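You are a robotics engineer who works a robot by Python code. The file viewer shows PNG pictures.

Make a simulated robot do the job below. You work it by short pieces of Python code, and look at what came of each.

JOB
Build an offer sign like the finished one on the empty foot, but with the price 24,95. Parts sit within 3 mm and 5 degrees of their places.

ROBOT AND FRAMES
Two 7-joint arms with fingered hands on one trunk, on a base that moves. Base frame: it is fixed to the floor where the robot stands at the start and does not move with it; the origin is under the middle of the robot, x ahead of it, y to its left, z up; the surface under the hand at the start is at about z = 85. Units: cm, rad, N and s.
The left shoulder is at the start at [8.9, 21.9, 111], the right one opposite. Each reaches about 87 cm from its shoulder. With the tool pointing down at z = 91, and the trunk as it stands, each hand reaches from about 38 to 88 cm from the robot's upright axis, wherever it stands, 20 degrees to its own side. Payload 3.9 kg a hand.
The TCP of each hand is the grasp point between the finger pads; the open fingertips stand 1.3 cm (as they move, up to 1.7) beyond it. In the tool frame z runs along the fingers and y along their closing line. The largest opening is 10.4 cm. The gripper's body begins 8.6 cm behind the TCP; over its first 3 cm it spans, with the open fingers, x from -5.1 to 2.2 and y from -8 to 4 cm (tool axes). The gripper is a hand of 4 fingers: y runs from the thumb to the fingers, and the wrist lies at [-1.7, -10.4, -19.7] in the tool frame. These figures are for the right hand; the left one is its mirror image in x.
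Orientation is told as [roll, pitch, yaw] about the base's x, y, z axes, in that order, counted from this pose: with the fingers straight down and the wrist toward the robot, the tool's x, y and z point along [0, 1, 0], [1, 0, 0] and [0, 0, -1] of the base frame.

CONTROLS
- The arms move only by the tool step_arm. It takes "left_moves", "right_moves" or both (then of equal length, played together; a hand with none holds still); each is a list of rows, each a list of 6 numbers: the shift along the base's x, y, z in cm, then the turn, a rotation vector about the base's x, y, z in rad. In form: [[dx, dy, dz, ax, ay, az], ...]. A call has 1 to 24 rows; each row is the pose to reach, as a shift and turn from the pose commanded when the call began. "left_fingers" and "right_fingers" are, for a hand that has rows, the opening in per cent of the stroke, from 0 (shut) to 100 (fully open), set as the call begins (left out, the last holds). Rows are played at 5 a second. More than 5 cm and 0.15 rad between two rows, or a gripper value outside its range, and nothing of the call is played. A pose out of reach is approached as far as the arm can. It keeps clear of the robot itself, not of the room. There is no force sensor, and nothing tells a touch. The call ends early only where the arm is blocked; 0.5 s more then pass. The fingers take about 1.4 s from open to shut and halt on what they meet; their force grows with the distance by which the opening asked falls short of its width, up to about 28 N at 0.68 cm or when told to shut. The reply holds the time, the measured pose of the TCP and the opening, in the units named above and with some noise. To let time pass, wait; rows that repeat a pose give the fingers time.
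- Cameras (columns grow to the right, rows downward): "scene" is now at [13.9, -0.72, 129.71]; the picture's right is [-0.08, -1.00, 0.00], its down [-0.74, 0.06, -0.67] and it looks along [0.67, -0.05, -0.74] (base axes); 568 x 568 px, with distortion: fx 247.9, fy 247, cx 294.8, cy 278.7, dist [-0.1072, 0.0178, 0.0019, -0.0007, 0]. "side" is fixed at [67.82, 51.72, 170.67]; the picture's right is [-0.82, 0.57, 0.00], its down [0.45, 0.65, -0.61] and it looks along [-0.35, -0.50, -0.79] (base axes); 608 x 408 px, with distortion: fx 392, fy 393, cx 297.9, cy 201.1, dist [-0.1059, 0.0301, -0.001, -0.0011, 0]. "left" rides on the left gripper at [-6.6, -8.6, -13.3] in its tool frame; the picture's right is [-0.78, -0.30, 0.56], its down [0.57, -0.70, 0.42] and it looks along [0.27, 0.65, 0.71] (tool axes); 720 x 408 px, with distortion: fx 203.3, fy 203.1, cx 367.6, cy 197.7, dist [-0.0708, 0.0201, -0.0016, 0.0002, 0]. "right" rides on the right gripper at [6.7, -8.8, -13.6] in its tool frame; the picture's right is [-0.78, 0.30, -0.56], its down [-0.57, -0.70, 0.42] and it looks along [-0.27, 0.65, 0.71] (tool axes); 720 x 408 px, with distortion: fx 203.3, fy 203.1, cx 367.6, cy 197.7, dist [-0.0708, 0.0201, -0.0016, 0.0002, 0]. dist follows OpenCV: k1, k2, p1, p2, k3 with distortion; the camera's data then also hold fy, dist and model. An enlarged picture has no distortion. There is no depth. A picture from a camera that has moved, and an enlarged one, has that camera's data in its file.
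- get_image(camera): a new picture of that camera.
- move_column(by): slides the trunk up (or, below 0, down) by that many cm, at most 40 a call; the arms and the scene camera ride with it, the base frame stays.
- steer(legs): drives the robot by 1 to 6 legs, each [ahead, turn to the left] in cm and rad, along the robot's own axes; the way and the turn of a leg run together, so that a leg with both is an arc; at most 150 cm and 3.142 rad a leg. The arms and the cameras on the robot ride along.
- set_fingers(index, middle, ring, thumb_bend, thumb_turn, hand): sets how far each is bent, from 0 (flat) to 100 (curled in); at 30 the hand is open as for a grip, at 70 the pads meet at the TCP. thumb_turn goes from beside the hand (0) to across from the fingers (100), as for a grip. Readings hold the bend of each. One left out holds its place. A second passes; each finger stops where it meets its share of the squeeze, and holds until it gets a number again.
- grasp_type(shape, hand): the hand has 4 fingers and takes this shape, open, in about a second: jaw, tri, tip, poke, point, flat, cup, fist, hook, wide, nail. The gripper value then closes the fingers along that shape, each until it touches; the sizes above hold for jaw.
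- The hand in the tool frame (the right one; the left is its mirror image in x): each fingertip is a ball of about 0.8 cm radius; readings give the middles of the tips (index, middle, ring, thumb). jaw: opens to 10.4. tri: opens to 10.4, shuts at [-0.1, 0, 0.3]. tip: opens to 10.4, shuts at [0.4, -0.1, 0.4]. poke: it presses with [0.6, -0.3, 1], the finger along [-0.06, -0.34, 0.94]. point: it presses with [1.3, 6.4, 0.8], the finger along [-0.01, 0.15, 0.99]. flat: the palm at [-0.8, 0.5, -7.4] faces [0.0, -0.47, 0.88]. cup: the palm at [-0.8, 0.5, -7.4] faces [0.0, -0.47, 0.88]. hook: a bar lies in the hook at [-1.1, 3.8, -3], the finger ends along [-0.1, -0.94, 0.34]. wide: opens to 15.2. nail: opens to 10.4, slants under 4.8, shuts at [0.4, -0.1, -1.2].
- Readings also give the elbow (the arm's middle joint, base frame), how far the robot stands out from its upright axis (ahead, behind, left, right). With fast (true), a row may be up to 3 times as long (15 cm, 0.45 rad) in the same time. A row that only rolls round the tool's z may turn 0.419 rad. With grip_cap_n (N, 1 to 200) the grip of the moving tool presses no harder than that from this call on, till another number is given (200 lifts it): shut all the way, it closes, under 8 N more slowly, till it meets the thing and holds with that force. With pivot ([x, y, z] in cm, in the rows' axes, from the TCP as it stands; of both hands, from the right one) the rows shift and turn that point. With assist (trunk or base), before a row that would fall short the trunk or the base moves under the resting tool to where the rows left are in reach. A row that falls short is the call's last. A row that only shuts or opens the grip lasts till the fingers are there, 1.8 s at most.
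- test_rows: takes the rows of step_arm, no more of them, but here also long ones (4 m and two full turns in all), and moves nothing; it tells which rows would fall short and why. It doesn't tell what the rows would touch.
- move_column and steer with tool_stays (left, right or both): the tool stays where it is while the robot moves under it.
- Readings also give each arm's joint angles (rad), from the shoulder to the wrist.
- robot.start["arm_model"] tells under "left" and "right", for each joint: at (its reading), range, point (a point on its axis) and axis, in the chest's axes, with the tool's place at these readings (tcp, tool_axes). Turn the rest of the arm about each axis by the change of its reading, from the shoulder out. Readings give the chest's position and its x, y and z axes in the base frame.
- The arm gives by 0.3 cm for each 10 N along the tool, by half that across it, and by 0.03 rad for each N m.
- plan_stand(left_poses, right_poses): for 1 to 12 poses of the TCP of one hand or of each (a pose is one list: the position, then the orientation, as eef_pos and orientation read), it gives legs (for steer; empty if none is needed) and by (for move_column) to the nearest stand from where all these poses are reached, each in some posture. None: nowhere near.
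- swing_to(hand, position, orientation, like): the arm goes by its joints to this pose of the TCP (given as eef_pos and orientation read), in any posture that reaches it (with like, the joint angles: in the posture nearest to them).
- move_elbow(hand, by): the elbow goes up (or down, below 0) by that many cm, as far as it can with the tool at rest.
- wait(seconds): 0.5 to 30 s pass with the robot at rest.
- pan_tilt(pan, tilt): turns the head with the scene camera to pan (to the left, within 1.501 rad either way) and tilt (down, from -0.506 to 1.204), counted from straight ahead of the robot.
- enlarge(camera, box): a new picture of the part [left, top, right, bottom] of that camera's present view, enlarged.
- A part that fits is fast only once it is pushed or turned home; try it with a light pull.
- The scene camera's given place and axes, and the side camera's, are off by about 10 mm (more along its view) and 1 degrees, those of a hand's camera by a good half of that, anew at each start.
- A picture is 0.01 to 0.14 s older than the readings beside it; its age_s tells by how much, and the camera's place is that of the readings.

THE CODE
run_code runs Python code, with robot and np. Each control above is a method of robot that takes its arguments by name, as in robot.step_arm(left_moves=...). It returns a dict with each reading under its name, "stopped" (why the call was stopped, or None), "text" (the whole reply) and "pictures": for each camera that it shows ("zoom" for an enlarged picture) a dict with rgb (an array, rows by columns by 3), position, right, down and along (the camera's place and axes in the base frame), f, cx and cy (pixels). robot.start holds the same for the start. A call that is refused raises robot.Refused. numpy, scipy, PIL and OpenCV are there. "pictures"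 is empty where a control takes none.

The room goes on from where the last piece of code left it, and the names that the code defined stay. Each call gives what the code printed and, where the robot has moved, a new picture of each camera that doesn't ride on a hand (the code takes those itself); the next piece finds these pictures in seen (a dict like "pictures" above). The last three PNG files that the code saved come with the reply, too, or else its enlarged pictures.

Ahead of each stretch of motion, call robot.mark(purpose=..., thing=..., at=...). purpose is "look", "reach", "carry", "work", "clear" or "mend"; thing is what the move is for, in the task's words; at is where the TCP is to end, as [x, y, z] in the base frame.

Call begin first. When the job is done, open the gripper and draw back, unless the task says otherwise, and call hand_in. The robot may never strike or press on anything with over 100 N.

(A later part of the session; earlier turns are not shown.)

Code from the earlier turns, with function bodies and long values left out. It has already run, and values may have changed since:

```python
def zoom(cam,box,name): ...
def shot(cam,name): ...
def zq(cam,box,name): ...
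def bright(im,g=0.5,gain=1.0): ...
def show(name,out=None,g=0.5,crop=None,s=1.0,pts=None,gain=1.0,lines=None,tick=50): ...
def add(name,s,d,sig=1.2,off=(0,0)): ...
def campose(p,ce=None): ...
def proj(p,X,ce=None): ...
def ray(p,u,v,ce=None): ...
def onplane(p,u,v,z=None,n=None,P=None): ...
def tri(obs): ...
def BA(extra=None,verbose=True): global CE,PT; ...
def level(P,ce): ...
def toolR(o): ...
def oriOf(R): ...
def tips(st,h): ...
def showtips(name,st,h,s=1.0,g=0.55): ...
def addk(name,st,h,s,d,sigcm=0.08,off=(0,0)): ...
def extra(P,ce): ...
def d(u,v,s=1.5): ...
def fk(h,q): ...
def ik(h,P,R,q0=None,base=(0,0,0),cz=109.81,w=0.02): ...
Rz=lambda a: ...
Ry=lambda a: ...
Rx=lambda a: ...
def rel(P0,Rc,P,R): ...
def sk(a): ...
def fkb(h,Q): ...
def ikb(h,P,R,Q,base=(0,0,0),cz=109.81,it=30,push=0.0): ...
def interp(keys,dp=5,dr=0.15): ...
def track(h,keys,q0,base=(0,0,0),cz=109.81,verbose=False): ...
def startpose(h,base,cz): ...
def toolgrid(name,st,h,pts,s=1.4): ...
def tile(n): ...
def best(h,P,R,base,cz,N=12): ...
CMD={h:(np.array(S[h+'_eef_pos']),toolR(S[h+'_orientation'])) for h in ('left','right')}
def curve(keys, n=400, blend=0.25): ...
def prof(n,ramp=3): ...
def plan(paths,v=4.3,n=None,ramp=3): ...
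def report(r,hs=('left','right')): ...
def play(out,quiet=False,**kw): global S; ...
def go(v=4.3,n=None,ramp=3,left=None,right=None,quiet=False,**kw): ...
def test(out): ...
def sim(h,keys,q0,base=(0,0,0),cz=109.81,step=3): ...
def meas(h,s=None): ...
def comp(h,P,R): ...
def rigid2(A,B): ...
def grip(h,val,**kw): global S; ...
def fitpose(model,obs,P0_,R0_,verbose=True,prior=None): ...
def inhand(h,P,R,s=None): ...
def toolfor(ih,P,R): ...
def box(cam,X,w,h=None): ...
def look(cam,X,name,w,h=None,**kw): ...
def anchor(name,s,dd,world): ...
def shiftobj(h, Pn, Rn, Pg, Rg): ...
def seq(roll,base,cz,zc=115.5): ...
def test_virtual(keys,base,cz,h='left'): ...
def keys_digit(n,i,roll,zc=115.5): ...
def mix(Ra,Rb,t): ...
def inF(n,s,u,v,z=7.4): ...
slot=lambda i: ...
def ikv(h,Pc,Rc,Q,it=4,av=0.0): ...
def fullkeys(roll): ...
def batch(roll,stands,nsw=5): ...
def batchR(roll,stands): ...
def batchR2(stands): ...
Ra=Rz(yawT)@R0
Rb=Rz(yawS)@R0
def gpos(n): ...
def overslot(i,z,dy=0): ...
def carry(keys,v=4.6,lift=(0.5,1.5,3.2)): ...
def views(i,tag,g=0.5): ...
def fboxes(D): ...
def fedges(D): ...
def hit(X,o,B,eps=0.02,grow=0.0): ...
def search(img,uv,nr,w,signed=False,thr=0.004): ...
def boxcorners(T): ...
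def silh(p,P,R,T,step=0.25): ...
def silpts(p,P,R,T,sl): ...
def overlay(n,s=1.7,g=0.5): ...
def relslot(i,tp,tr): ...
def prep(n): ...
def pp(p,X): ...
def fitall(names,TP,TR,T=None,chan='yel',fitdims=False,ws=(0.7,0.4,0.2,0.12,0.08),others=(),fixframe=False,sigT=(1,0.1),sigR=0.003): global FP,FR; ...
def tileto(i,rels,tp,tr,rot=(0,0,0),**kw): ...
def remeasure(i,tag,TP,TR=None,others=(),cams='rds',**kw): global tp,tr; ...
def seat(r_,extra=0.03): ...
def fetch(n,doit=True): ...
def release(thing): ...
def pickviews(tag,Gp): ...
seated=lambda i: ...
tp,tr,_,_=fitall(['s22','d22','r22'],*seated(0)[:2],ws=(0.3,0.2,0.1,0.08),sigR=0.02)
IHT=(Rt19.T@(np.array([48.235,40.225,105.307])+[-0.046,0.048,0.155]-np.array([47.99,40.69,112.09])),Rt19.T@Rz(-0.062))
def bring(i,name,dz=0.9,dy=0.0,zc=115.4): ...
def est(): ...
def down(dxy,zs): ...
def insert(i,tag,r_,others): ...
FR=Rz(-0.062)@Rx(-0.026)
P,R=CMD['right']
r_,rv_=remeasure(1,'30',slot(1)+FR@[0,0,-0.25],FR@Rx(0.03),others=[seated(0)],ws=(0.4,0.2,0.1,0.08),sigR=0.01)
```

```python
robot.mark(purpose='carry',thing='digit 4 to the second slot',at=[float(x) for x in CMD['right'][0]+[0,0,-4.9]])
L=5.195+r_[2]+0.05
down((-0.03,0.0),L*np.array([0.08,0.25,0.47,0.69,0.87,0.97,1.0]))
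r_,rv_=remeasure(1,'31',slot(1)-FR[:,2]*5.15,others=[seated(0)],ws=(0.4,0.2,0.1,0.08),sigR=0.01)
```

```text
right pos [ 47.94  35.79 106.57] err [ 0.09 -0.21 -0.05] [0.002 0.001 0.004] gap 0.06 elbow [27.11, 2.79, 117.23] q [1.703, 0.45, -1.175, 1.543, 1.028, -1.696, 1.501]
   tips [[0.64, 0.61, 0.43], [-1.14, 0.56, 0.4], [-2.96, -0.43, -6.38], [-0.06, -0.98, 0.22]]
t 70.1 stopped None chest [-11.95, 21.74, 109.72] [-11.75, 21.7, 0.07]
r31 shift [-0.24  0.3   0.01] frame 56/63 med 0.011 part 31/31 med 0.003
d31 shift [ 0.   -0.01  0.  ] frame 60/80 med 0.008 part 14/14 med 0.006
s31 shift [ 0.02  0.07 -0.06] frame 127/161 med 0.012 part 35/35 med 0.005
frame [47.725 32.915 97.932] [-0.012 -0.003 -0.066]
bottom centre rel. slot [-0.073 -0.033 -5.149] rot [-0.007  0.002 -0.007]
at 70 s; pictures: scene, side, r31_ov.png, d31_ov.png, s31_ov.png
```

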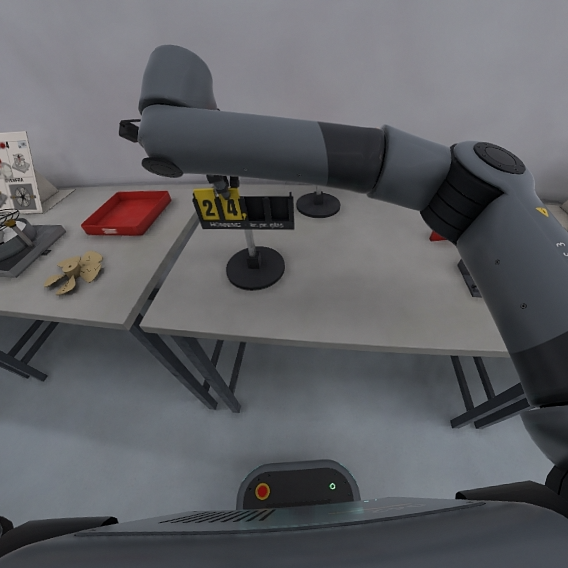

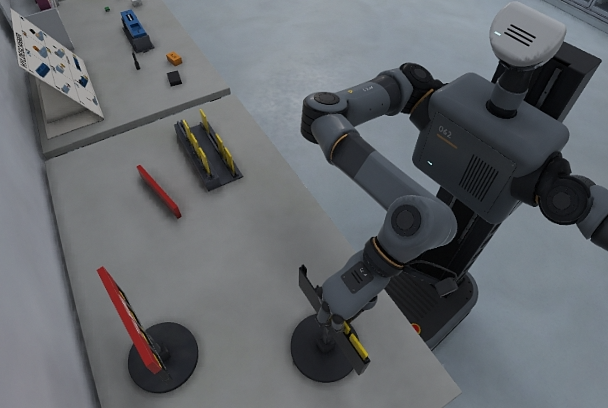

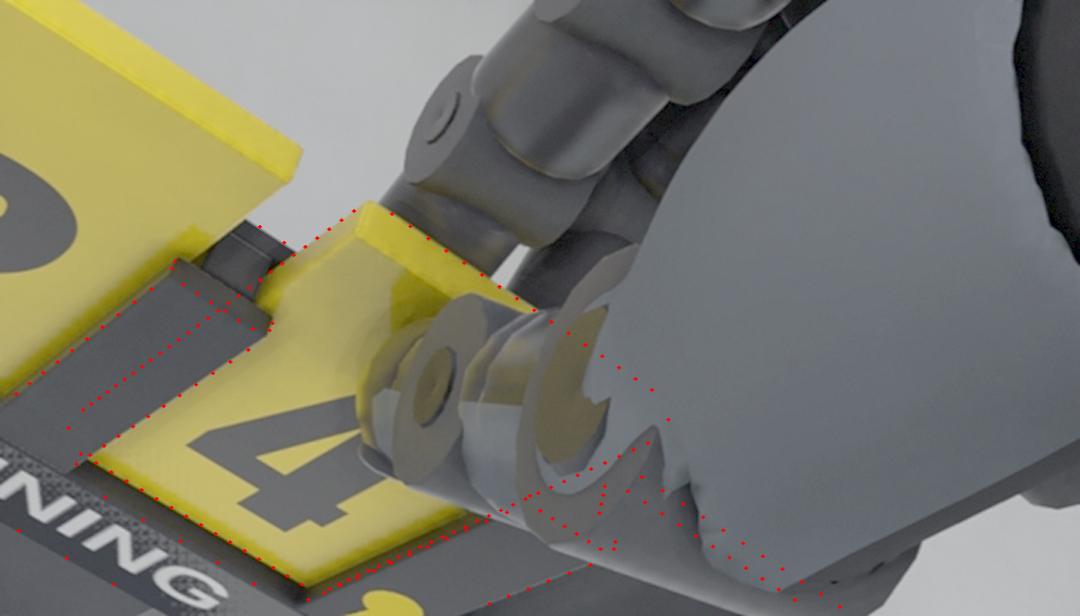

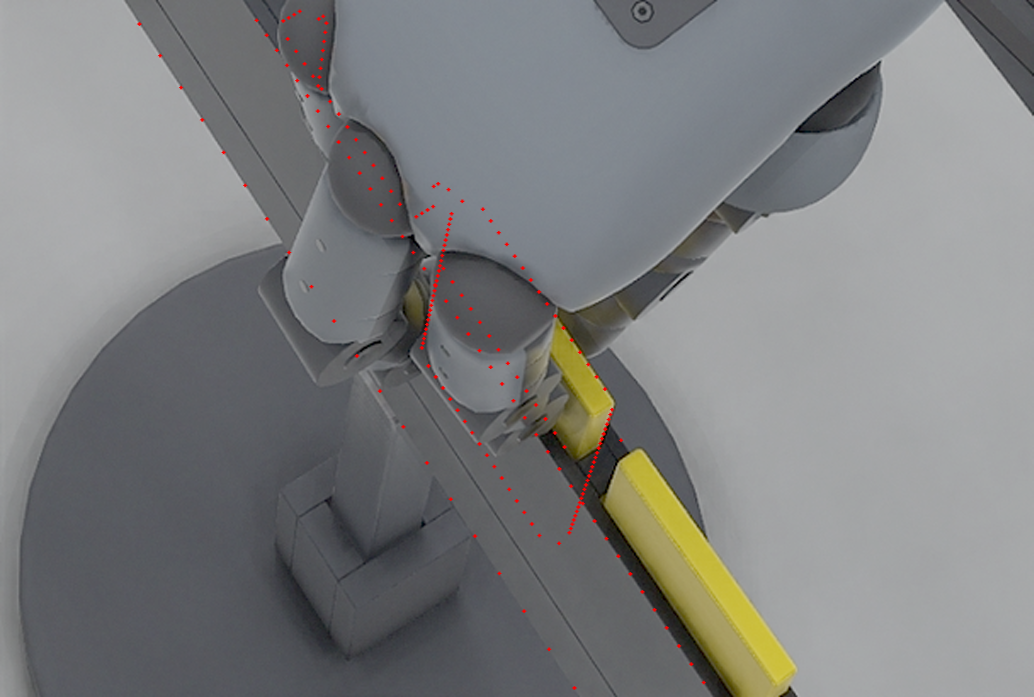

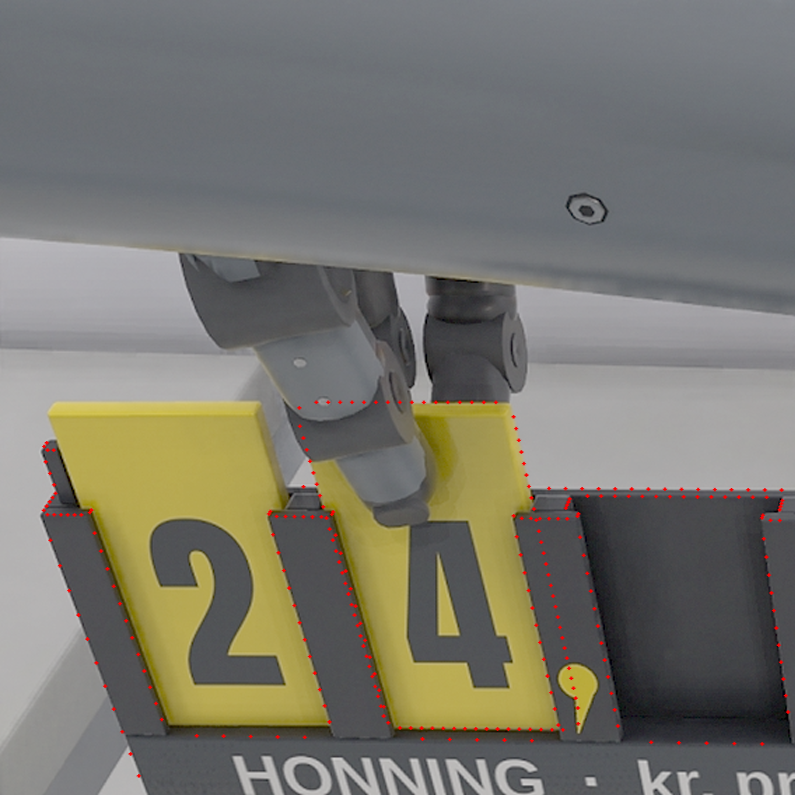

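```python
def fetch(n):
    Gp=gpos(n)+[0,0,0.12]; robot.mark(purpose='reach',thing='digit %d in the rack'%n,at=[float(x) for x in Gp])
    P,R=CMD['right']; zu=max(Gp[2]+8,103)
    out=carry([(P+[0,0,6.0],Rb),([45,8,112.5],Rb),([Gp[0],Gp[1]+1.2,zu],Ra),(Gp,Ra)],v=4.8,lift=(0.9,2.8))
    r=robot.test_rows(right_moves=[rel(*CMD['right'],*k) for k in out['right'][:24]]); print(len(out['right']),r['text'].split('\n')[0])
    if r['text'].startswith('every'): play(out)
    return Gp
release('digit 4 in its slot')
Gp=fetch(9); print(Gp); pickviews('32',Gp)
```

```text
right pos [ 47.96  35.76 106.53] err [ 0.11 -0.24 -0.09] [0.002 0.001 0.004] gap 2.64 elbow [27.13, 2.82, 117.13] q [1.703, 0.45, -1.175, 1.543, 1.026, -1.696, 1.501]
   tips [[0.88, 1.98, 0.4], [-1.11, 2.03, 0.28], [-3.05, -0.65, -5.46], [-0.02, -2.08, 0.27]]
t 71.6 stopped None chest [-11.95, 21.74, 109.72] [-11.75, 21.7, 0.07]
21 every row is in reach
right pos [ 45.69 -31.05  95.84] err [ 0.07 -0.16 -0.11] [-0.007  0.001  0.001] gap 2.68 elbow [0.45, -26.66, 120.57] q [0.709, 1.981, -0.894, 1.766, 1.735, -0.726, 0.302]
   tips [[0.88, 1.98, 0.4], [-1.11, 2.03, 0.28], [-2.98, -0.7, -5.4], [-0.02, -2.08, 0.27]]
t 76.2 stopped None chest [-12.01, 21.63, 109.66] [-11.75, 21.7, 0.07]
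[ 45.616 -30.892  95.947]
at 76 s; pictures: scene, side, r32.png, d32.png, s32.png
```

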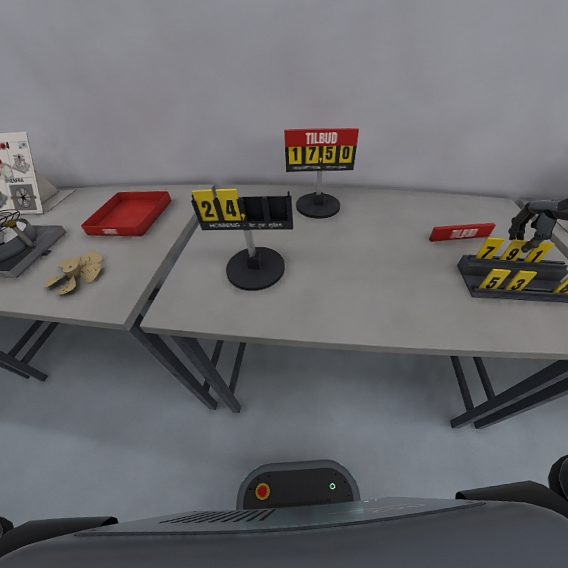

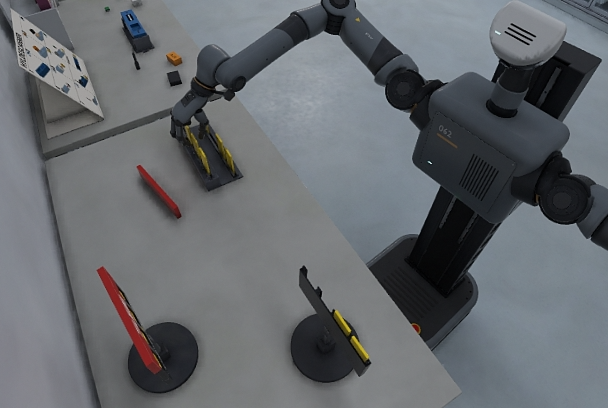

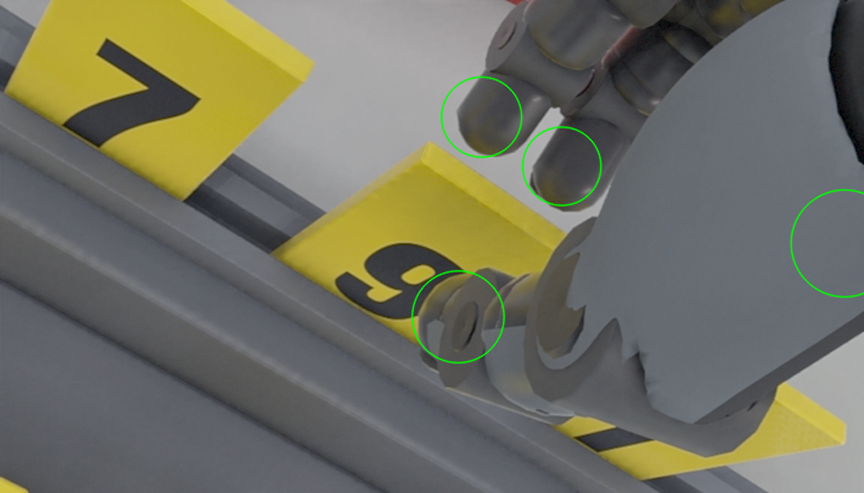

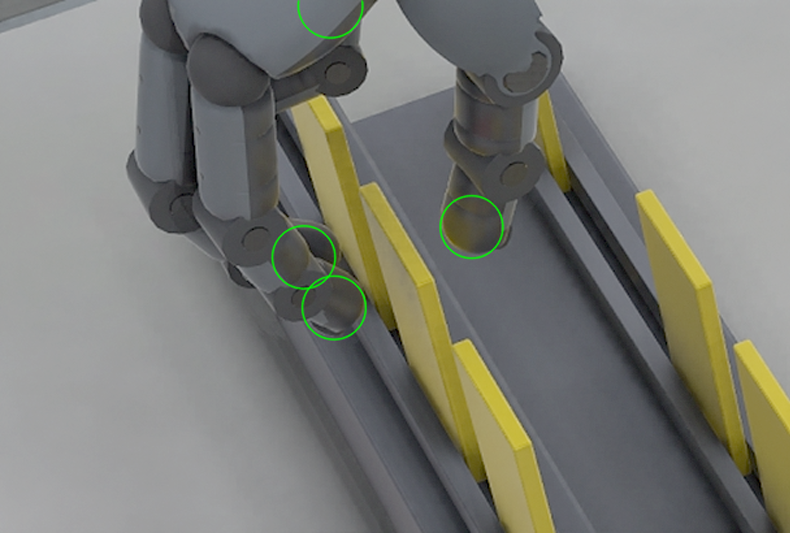

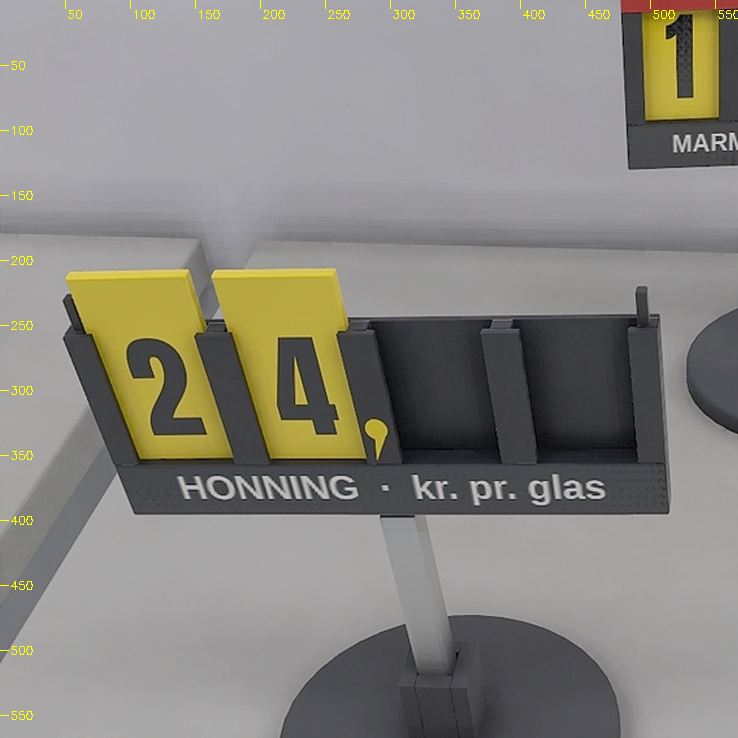

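```python
grip('right',0)
FR=Rz(-0.063)@Rx(-0.028); FP=np.array([47.775,33.05,97.928])
Rt_=Rz(-0.008)@Ry(-0.01); IHT=(IHT[0]+[0.03,-0.12,0.05],IHT[1])
def bring(i,name,dz=0.9,dy=0.0,zc=115.4,roll=0.0):
    P,R=CMD['right']; Pt,Rt=toolfor(IHT,slot(i)+FR@[0,dy,dz],FR@Rx(roll))
    robot.mark(purpose='carry',thing=name,at=[float(x) for x in Pt-[0,0,5.2+dz]])
    out=carry([([P[0],P[1]+0.5,max(P[2]+11,105.5)],R),([45,8,zc],Rt),([Pt[0],Pt[1]-0.8,zc],Rt),(Pt,Rt)],v=4.7)
    r=robot.test_rows(right_moves=[rel(*CMD['right'],*k) for k in out['right'][:24]]); print(len(out['right']),r['text'].split('\n')[0])
    if r['text'].startswith('every'): play(out)
bring(2,'digit 9 to the third slot',dz=1.0,dy=0.05,roll=0.12)
r_,rv_=remeasure(2,'33',*est(),others=[seated(0),seated(1)],sigR=0.01)
```

```text
right pos [ 45.55 -31.01  95.86] err [-0.07 -0.12 -0.09] [-0.007  0.001  0.001] gap 0.23 elbow [0.45, -26.66, 120.57] q [0.709, 1.981, -0.892, 1.766, 1.735, -0.728, 0.302]
   tips [[0.7, 0.7, 0.44], [-1.09, 0.81, 0.46], [-2.98, -0.7, -5.4], [-0.02, -1.29, 0.36]]
t 77.9 stopped None chest [-12.0, 21.64, 109.66] [-11.75, 21.7, 0.07]
21 every row is in reach
right pos [ 47.55  30.56 113.11] err [ 0.04 -0.05  0.03] [0.    0.003 0.003] gap 0.05 elbow [26.24, -3.21, 118.85] q [1.684, 0.656, -1.025, 1.684, 1.129, -1.696, 1.447]
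   tips [[0.7, 0.7, 0.44], [-1.11, 0.64, 0.41], [-3.02, -0.52, -6.47], [0.02, -0.94, 0.3]]
t 82.6 stopped None chest [-12.04, 21.79, 109.79] [-11.75, 21.7, 0.07]
r33 shift [-0.17  0.09  0.05] frame 164/172 med 0.008 part 70/70 med 0.007
d33 shift [ 0. -0.  0.] frame 88/101 med 0.006 part 60/60 med 0.003
s33 shift [ 0.06  0.1  -0.07] frame 166/208 med 0.012 part 81/81 med 0.003
frame [47.756 33.088 97.929] [-0.031  0.002 -0.062]
bottom centre rel. slot [0.019 0.369 1.127] rot [ 0.133  0.001 -0.069]
at 83 s; pictures: scene, side, r33_ov.png, d33_ov.png, s33_ov.png
```

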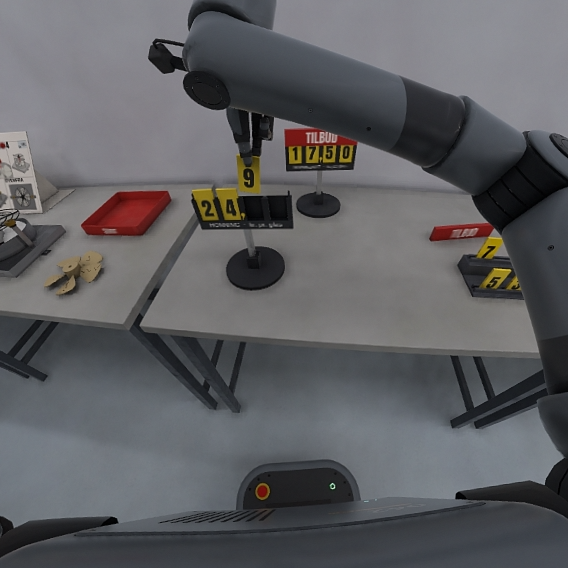

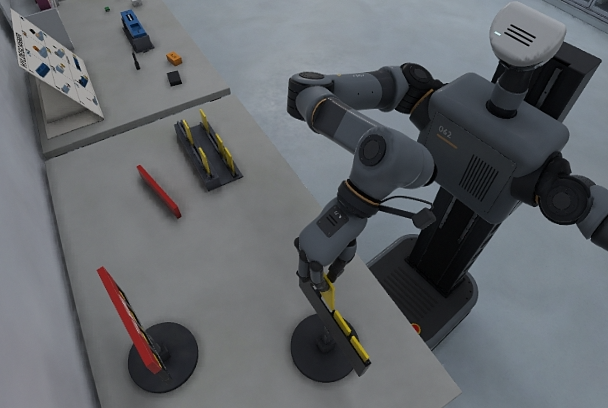

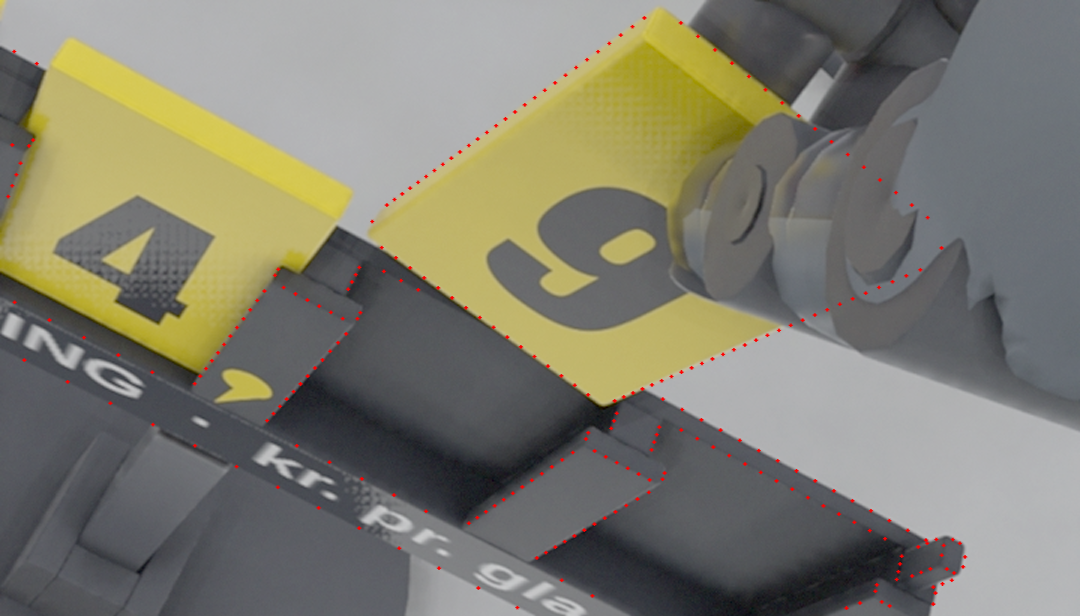

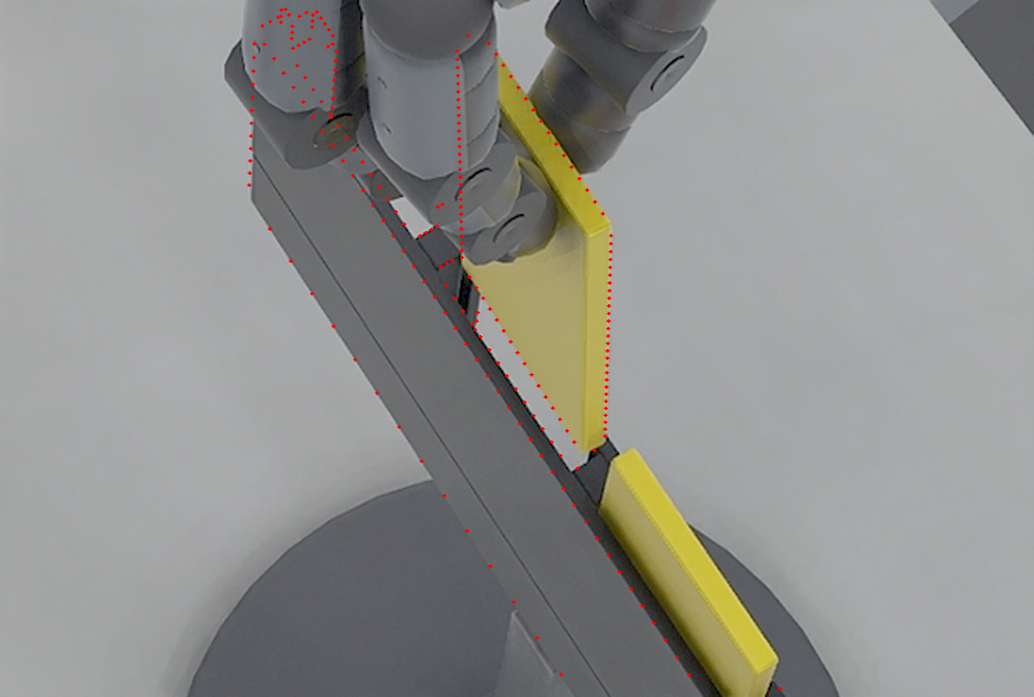

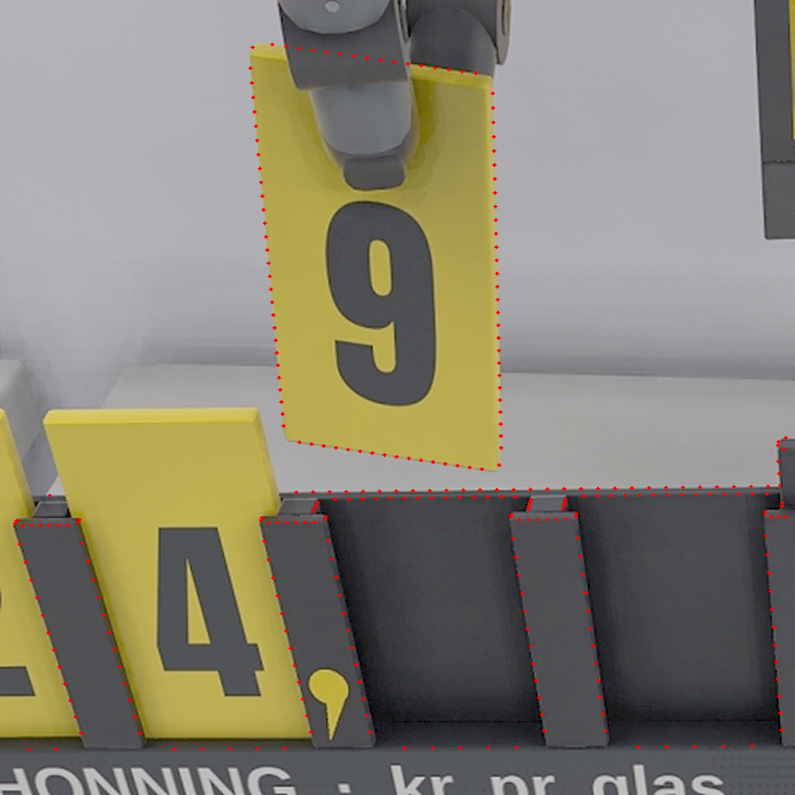

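```python
tileto(2,[(0,0.18,0.45)],tp,tr,rot=(0.13,0,0),n=4)
r_,rv_=remeasure(2,'34',slot(2)+FR@[0,0.18,0.45],FR@Rx(0.13),others=[seated(0),seated(1)],ws=(0.4,0.2,0.1,0.08),sigR=0.01)
```

```text
right pos [ 47.54  30.26 112.46] err [ 0.04 -0.15  0.05] [ 0.002 -0.003 -0.   ] gap 0.05 elbow [26.33, -4.15, 118.47] q [1.663, 0.691, -1.033, 1.724, 1.134, -1.639, 1.403]
   tips [[0.7, 0.7, 0.44], [-1.11, 0.64, 0.41], [-3.02, -0.52, -6.47], [0.02, -0.94, 0.3]]
t 83.7 stopped None chest [-12.03, 21.63, 109.83] [-11.75, 21.7, 0.07]
r34 shift [-0.17  0.16  0.05] frame 145/146 med 0.006 part 70/70 med 0.007
d34 shift [ 0. -0.  0.] frame 78/93 med 0.008 part 60/60 med 0.005
s34 shift [ 0.07  0.11 -0.09] frame 150/193 med 0.013 part 81/82 med 0.004
frame [47.76  33.083 97.933] [-0.031  0.001 -0.061]
bottom centre rel. slot [0.054 0.123 0.357] rot [ 0.133 -0.003 -0.003]
at 84 s; pictures: scene, side, r34_ov.png, d34_ov.png, s34_ov.png
```

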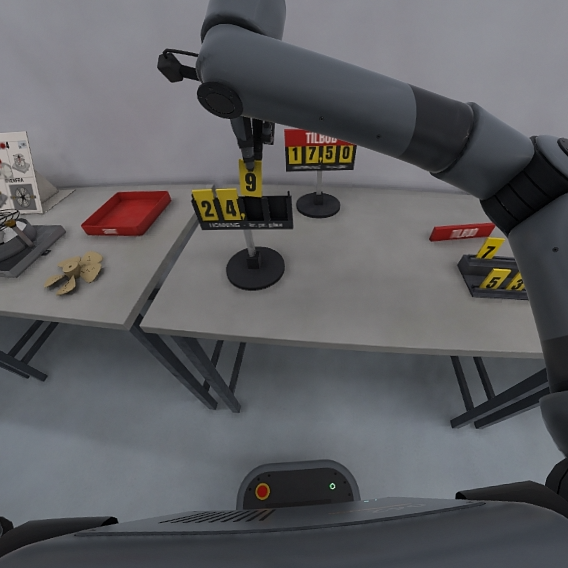

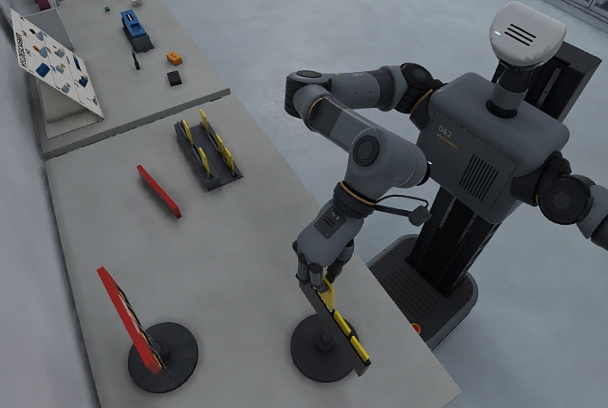

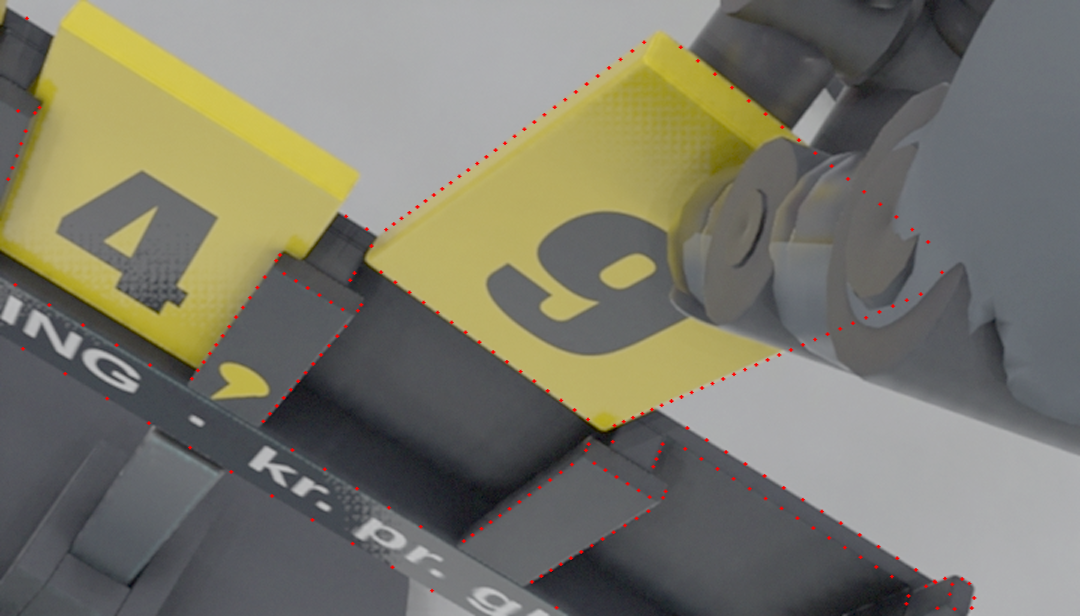

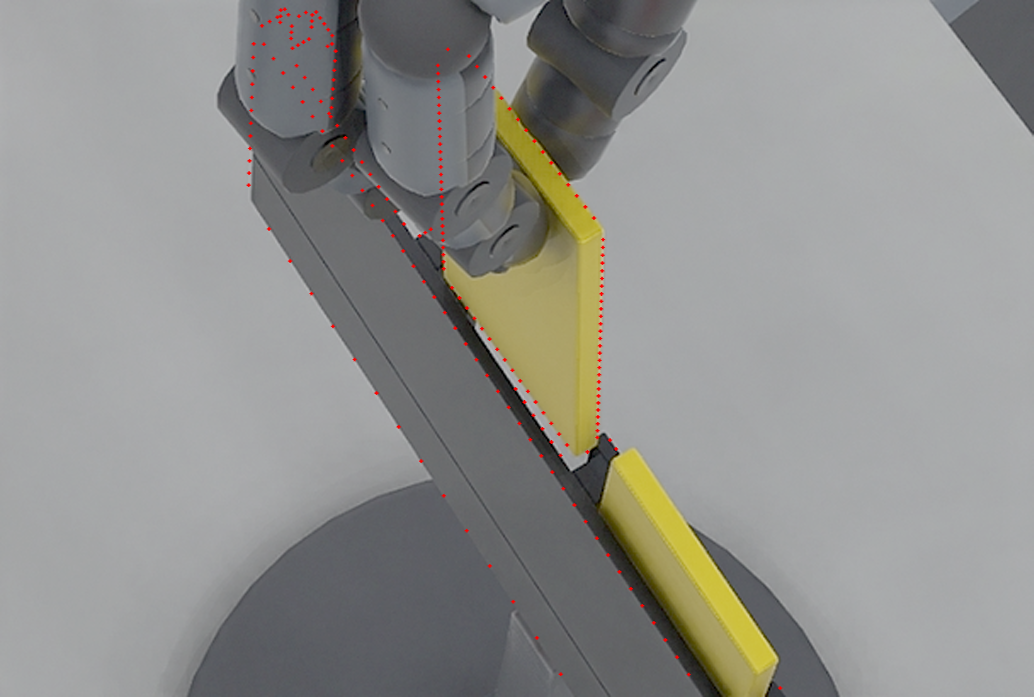

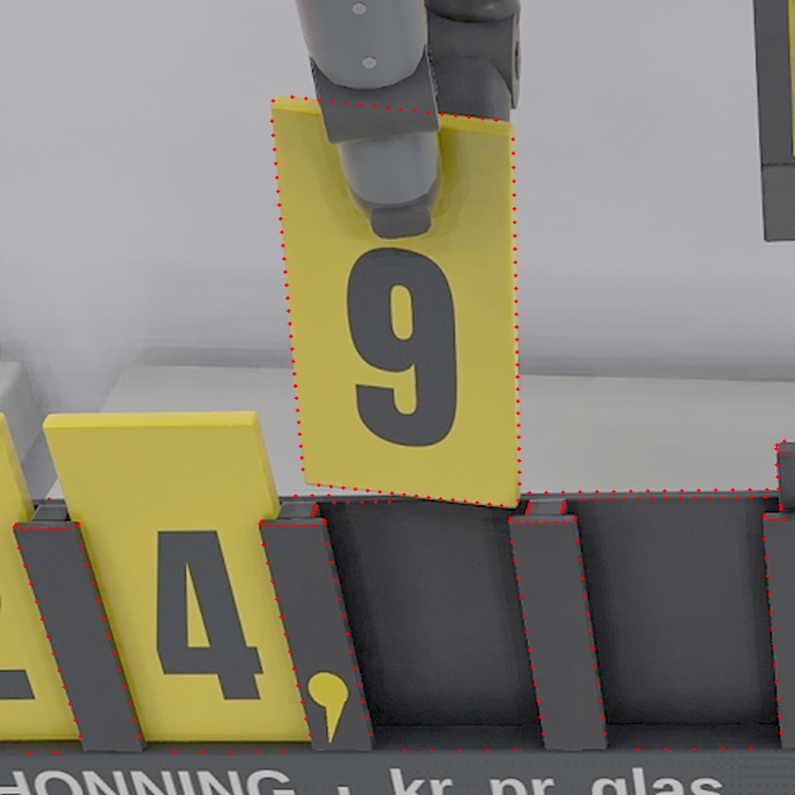

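```python
def tilepath(i,rows,tp,tr):
    return play({'right':[shiftobj('right',tp,tr,slot(i)+FR@np.array(r[:3],float),FR@Rx(r[3])) for r in rows]})
tilepath(2,[(0,.14,.3,.133),(0,.14,.12,.133),(0,.1,-.02,.133),(0,-.2,-.06,.133),(0,-.25,-.2,.125),(0,-.25,-.42,.1),(0,-.25,-.7,.05),(0,-.25,-1.0,.012)],tp,tr)
FP=FP+FR@[0,-0.12,0]; FR=FR@Rx(0.011)
r_,rv_=remeasure(2,'35',slot(2)+FR@[0,0,-0.95],FR,others=[seated(0),seated(1)],sigR=0.01)
```

```text
right pos [ 47.43  30.67 111.04] err [-0.07 -0.14 -0.06] [ 0.001 -0.001 -0.001] gap 0.0 elbow [26.58, -2.26, 118.81] q [1.705, 0.63, -1.091, 1.667, 1.131, -1.7, 1.356]
   tips [[0.7, 0.7, 0.44], [-1.11, 0.64, 0.41], [-3.02, -0.52, -6.47], [0.02, -0.94, 0.3]]
t 85.8 stopped None chest [-12.03, 21.64, 109.83] [-11.75, 21.7, 0.07]
r35 shift [-0.23  0.18  0.1 ] frame 117/123 med 0.009 part 61/61 med 0.003
d35 shift [ 0. -0. -0.] frame 85/102 med 0.010 part 35/35 med 0.005
s35 shift [ 0.03  0.04 -0.07] frame 137/176 med 0.011 part 72/72 med 0.002
frame [47.744 32.957 97.937] [-0.015  0.    -0.063]
bottom centre rel. slot [-0.051 -0.038 -1.038] rot [-0.001 -0.004 -0.   ]
at 86 s; pictures: scene, side, r35_ov.png, d35_ov.png, s35_ov.png
```

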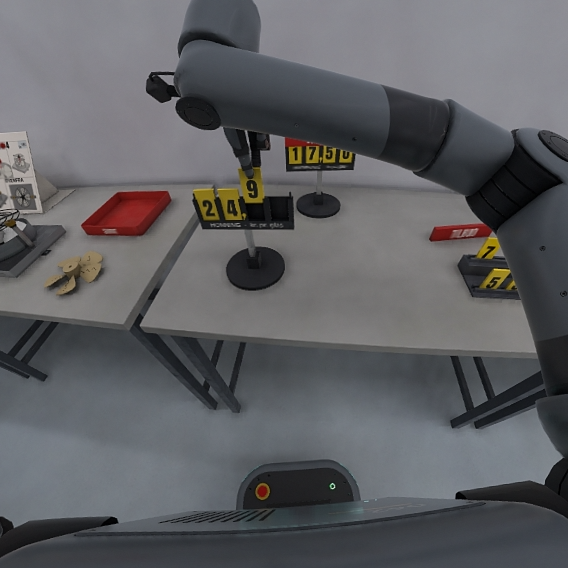

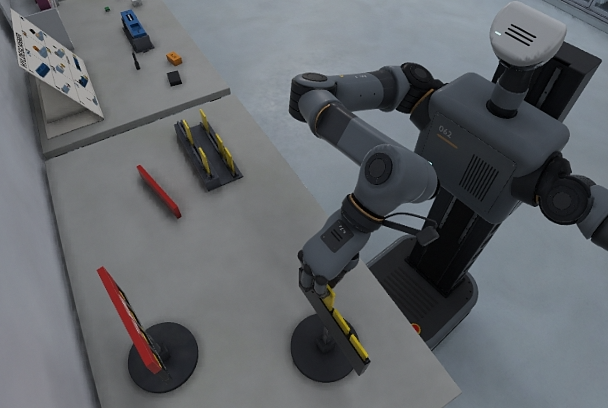

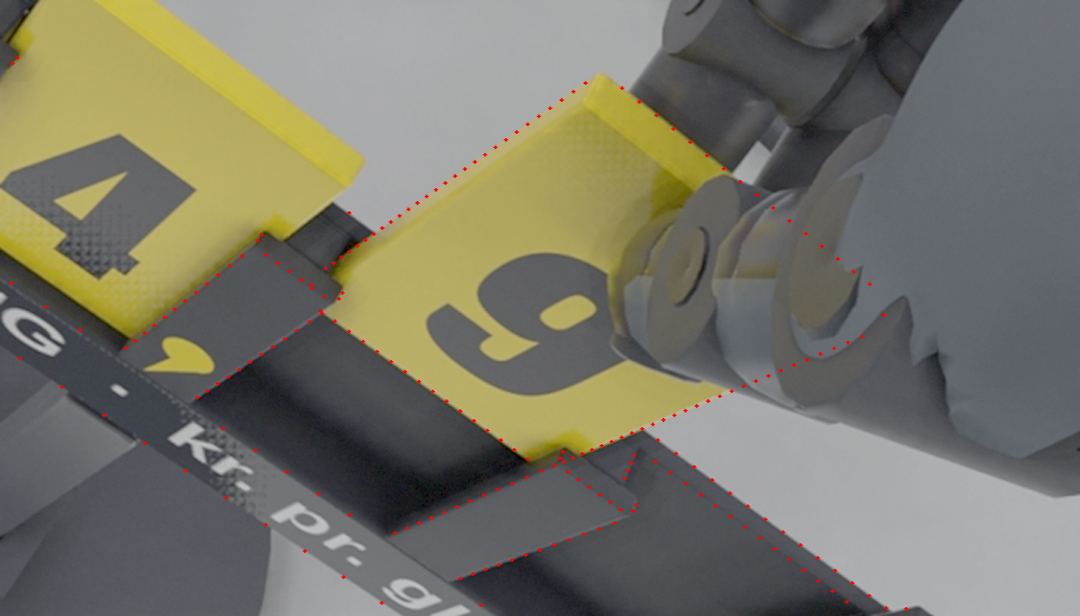

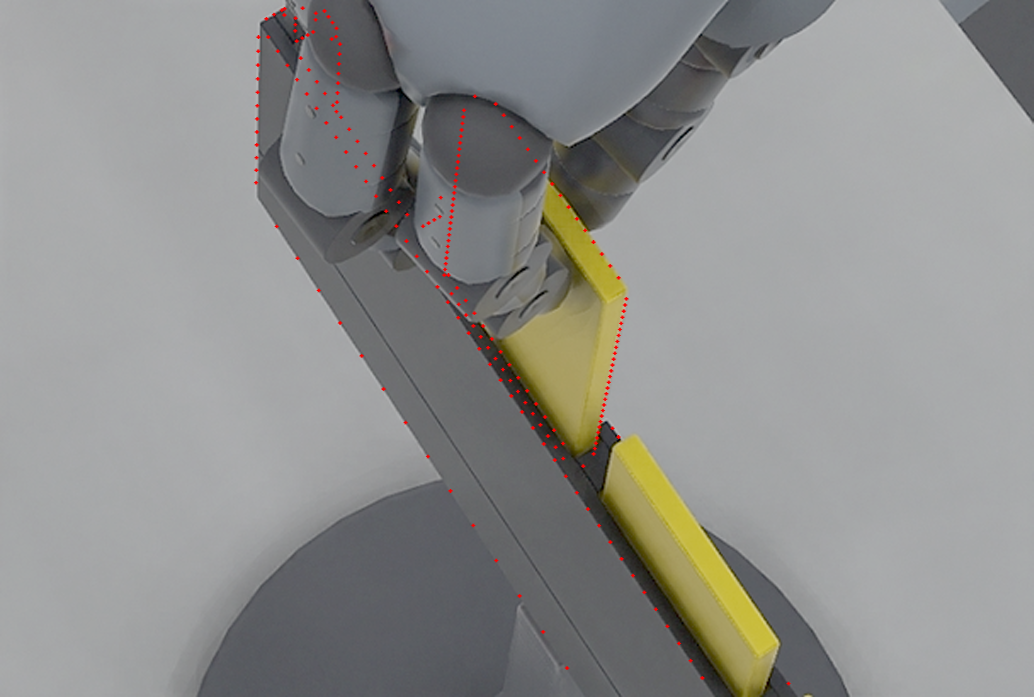

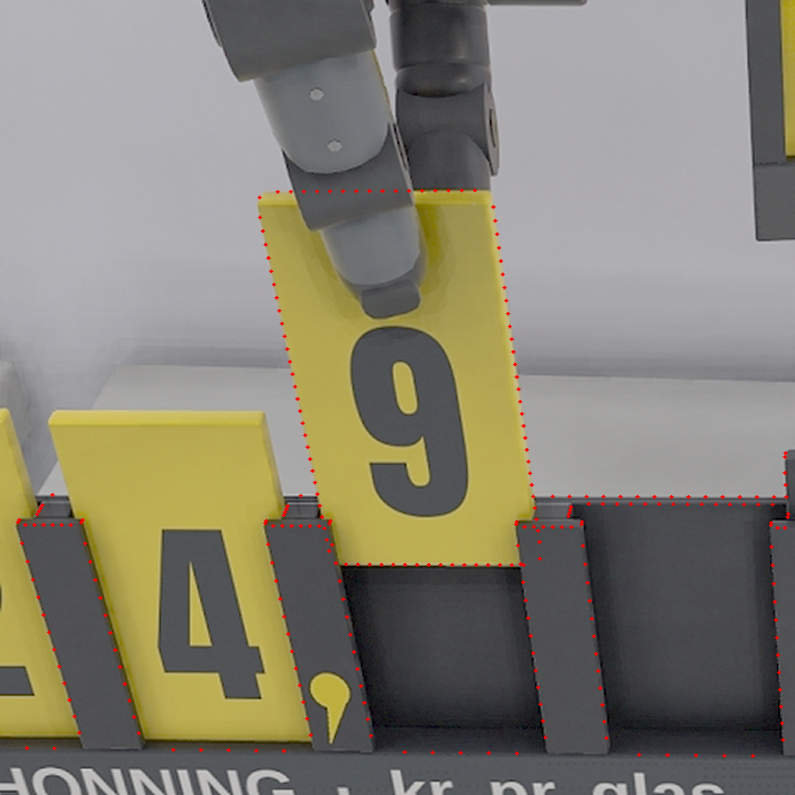

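```python
seat(r_,0.05)
r_,rv_=remeasure(2,'36',slot(2)-FR[:,2]*5.15,others=[seated(0),seated(1)],ws=(0.4,0.2,0.1,0.08),sigR=0.01)
if r_[2]<-5.0:
    release('digit 9 in its slot')
    Gp=fetch(5); print(Gp); pickviews('37',Gp)
```

```text
right pos [ 47.55  30.67 106.9 ] err [ 0.  -0.1  0. ] [ 0.003 -0.001 -0.001] gap 0.0 elbow [26.92, -3.16, 116.65] q [1.634, 0.634, -1.127, 1.721, 1.068, -1.662, 1.4]
   tips [[0.7, 0.7, 0.44], [-1.11, 0.64, 0.41], [-3.02, -0.52, -6.47], [0.02, -0.94, 0.3]]
t 87.3 stopped None chest [-12.04, 21.65, 109.83] [-11.75, 21.7, 0.07]
r36 shift [-0.13  0.17  0.06] frame 80/91 med 0.012 part 31/31 med 0.003
d36 shift [ 0. -0. -0.] frame 70/89 med 0.013 part 17/17 med 0.009
s36 shift [ 0.06  0.08 -0.06] frame 134/177 med 0.014 part 38/38 med 0.004
frame [47.796 32.971 97.937] [-0.021 -0.001 -0.062]
bottom centre rel. slot [ 0.026 -0.012 -5.173] rot [ 0.001 -0.008 -0.006]
right pos [ 47.55  30.66 106.89] err [ 0.   -0.11 -0.01] [ 0.003  0.001 -0.002] gap 2.33 elbow [26.92, -3.16, 116.65] q [1.634, 0.634, -1.127, 1.721, 1.07, -1.662, 1.4]
   tips [[0.91, 1.93, 0.47], [-1.09, 2.03, 0.45], [-2.99, -0.74, -5.46], [-0.06, -2.11, 0.33]]
t 88.7 stopped None chest [-12.03, 21.64, 109.83] [-11.75, 21.7, 0.07]
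19 every row is in reach
right pos [ 39.43 -23.74  92.45] err [ 0.24 -0.09 -0.14] [ 0.001 -0.001  0.007] gap 2.37 elbow [-4.45, -25.53, 123.83] q [0.843, 2.194, -1.171, 2.192, 1.461, -0.546, 0.67]
   tips [[0.91, 1.93, 0.47], [-1.12, 2.15, 0.45], [-3.04, -0.68, -5.33], [-0.06, -2.11, 0.33]]
t 92.8 stopped None chest [-11.95, 21.68, 109.92] [-11.75, 21.7, 0.07]
[ 39.192 -23.651  92.588]
at 93 s; pictures: scene, side, r37.png, d37.png, s37.png
```

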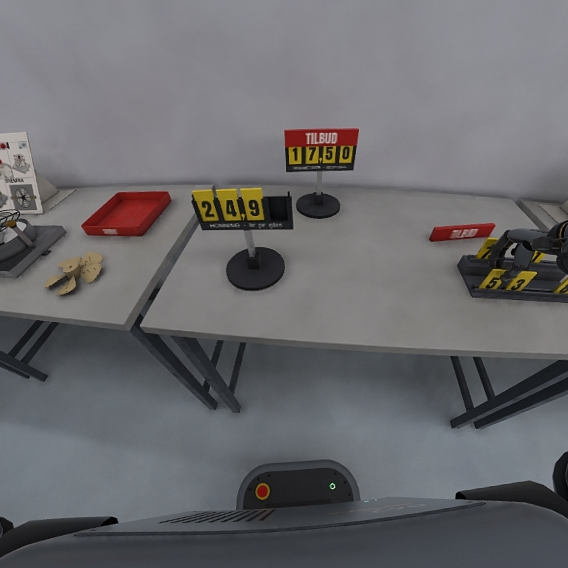

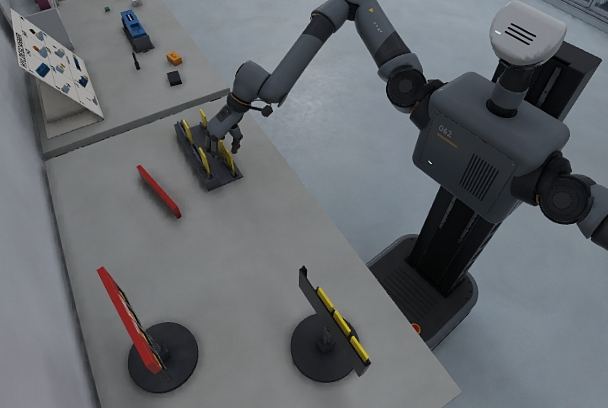

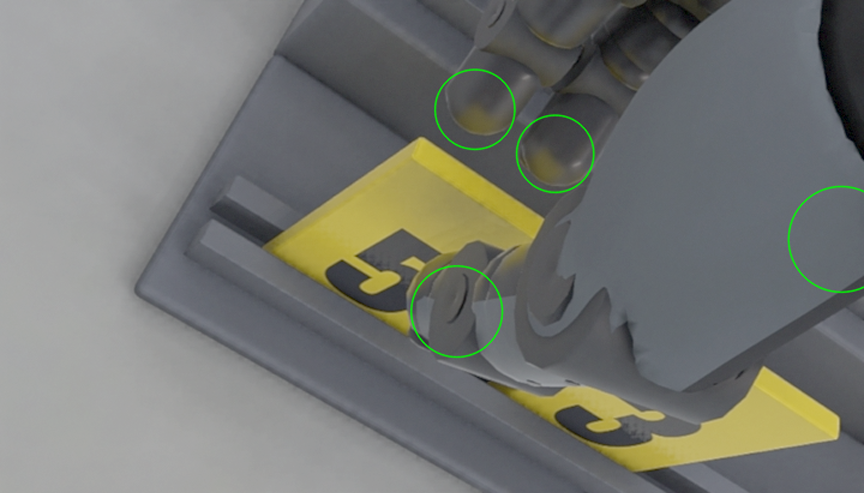

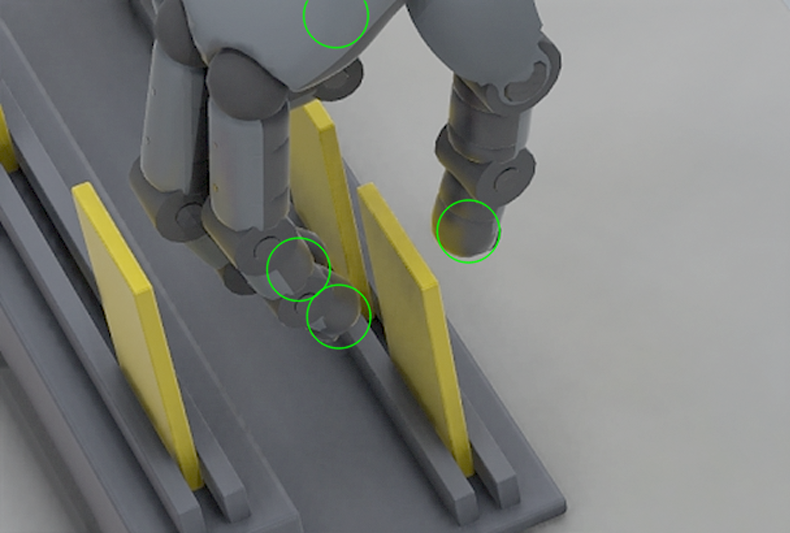

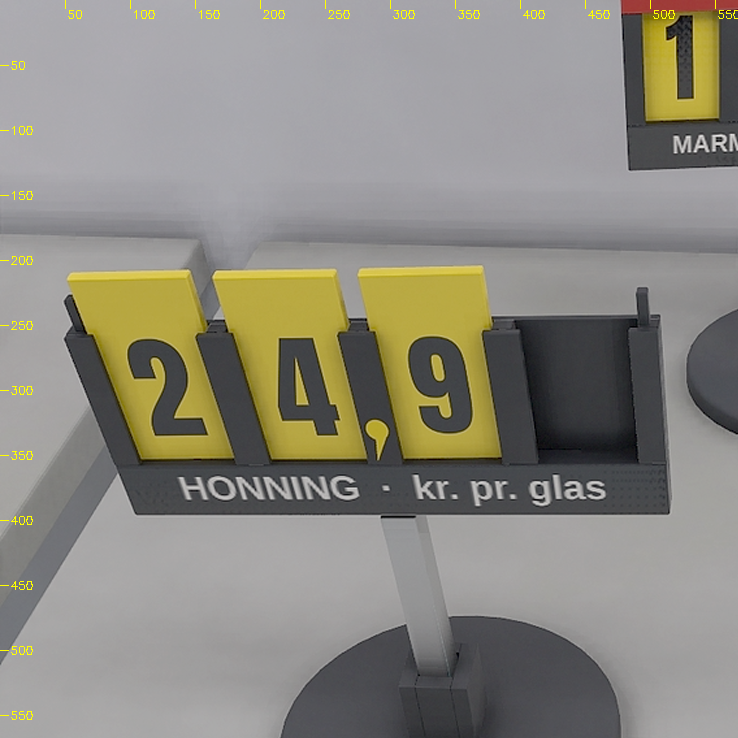

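```python
grip('right',0)
FR=Rz(-0.062)@Rx(-0.030); FP=np.array([47.765,33.07,97.93])
IHT=(IHT[0]+[0.2,0.03,-0.08],IHT[1])
bring(3,'digit 5 to the last slot',dz=1.75,dy=0.15)
OT=[seated(0),seated(1),seated(2)]
r_,rv_=remeasure(3,'38',*est(),others=OT,sigR=0.01)
```

```text
right pos [ 39.45 -23.75  92.43] err [ 0.26 -0.1  -0.16] [ 0.001 -0.001  0.007] gap 0.17 elbow [-4.45, -25.53, 123.83] q [0.843, 2.194, -1.171, 2.192, 1.457, -0.545, 0.674]
   tips [[0.7, 0.76, 0.33], [-1.08, 0.7, 0.38], [-3.01, -0.72, -5.63], [-0.03, -1.07, 0.29]]
t 94.3 stopped None chest [-11.93, 21.66, 109.91] [-11.75, 21.7, 0.07]
19 every row is in reach
right pos [ 47.2   26.19 113.91] err [-0.02 -0.2   0.02] [0.003 0.002 0.001] gap 0.13 elbow [26.11, -5.13, 118.8] q [1.672, 0.712, -1.002, 1.726, 1.133, -1.798, 1.354]
   tips [[0.7, 0.76, 0.33], [-1.08, 0.54, 0.4], [-3.03, -0.49, -6.42], [0.02, -0.89, 0.21]]
t 98.5 stopped None chest [-11.94, 21.69, 109.91] [-11.75, 21.7, 0.07]
r38 shift [-0.27  0.23  0.13] frame 99/105 med 0.008 part 70/71 med 0.003
d38 shift [ 0.   -0.01  0.  ] frame 104/113 med 0.006 part 45/55 med 0.003
s38 shift [ 0.08  0.09 -0.08] frame 147/168 med 0.011 part 82/82 med 0.002
frame [47.791 33.089 97.932] [-0.03   0.001 -0.061]
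bottom centre rel. slot [-0.237  0.098  1.558] rot [ 0.02   0.027 -0.071]
at 99 s; pictures: scene, side, r38_ov.png, d38_ov.png, s38_ov.png
```

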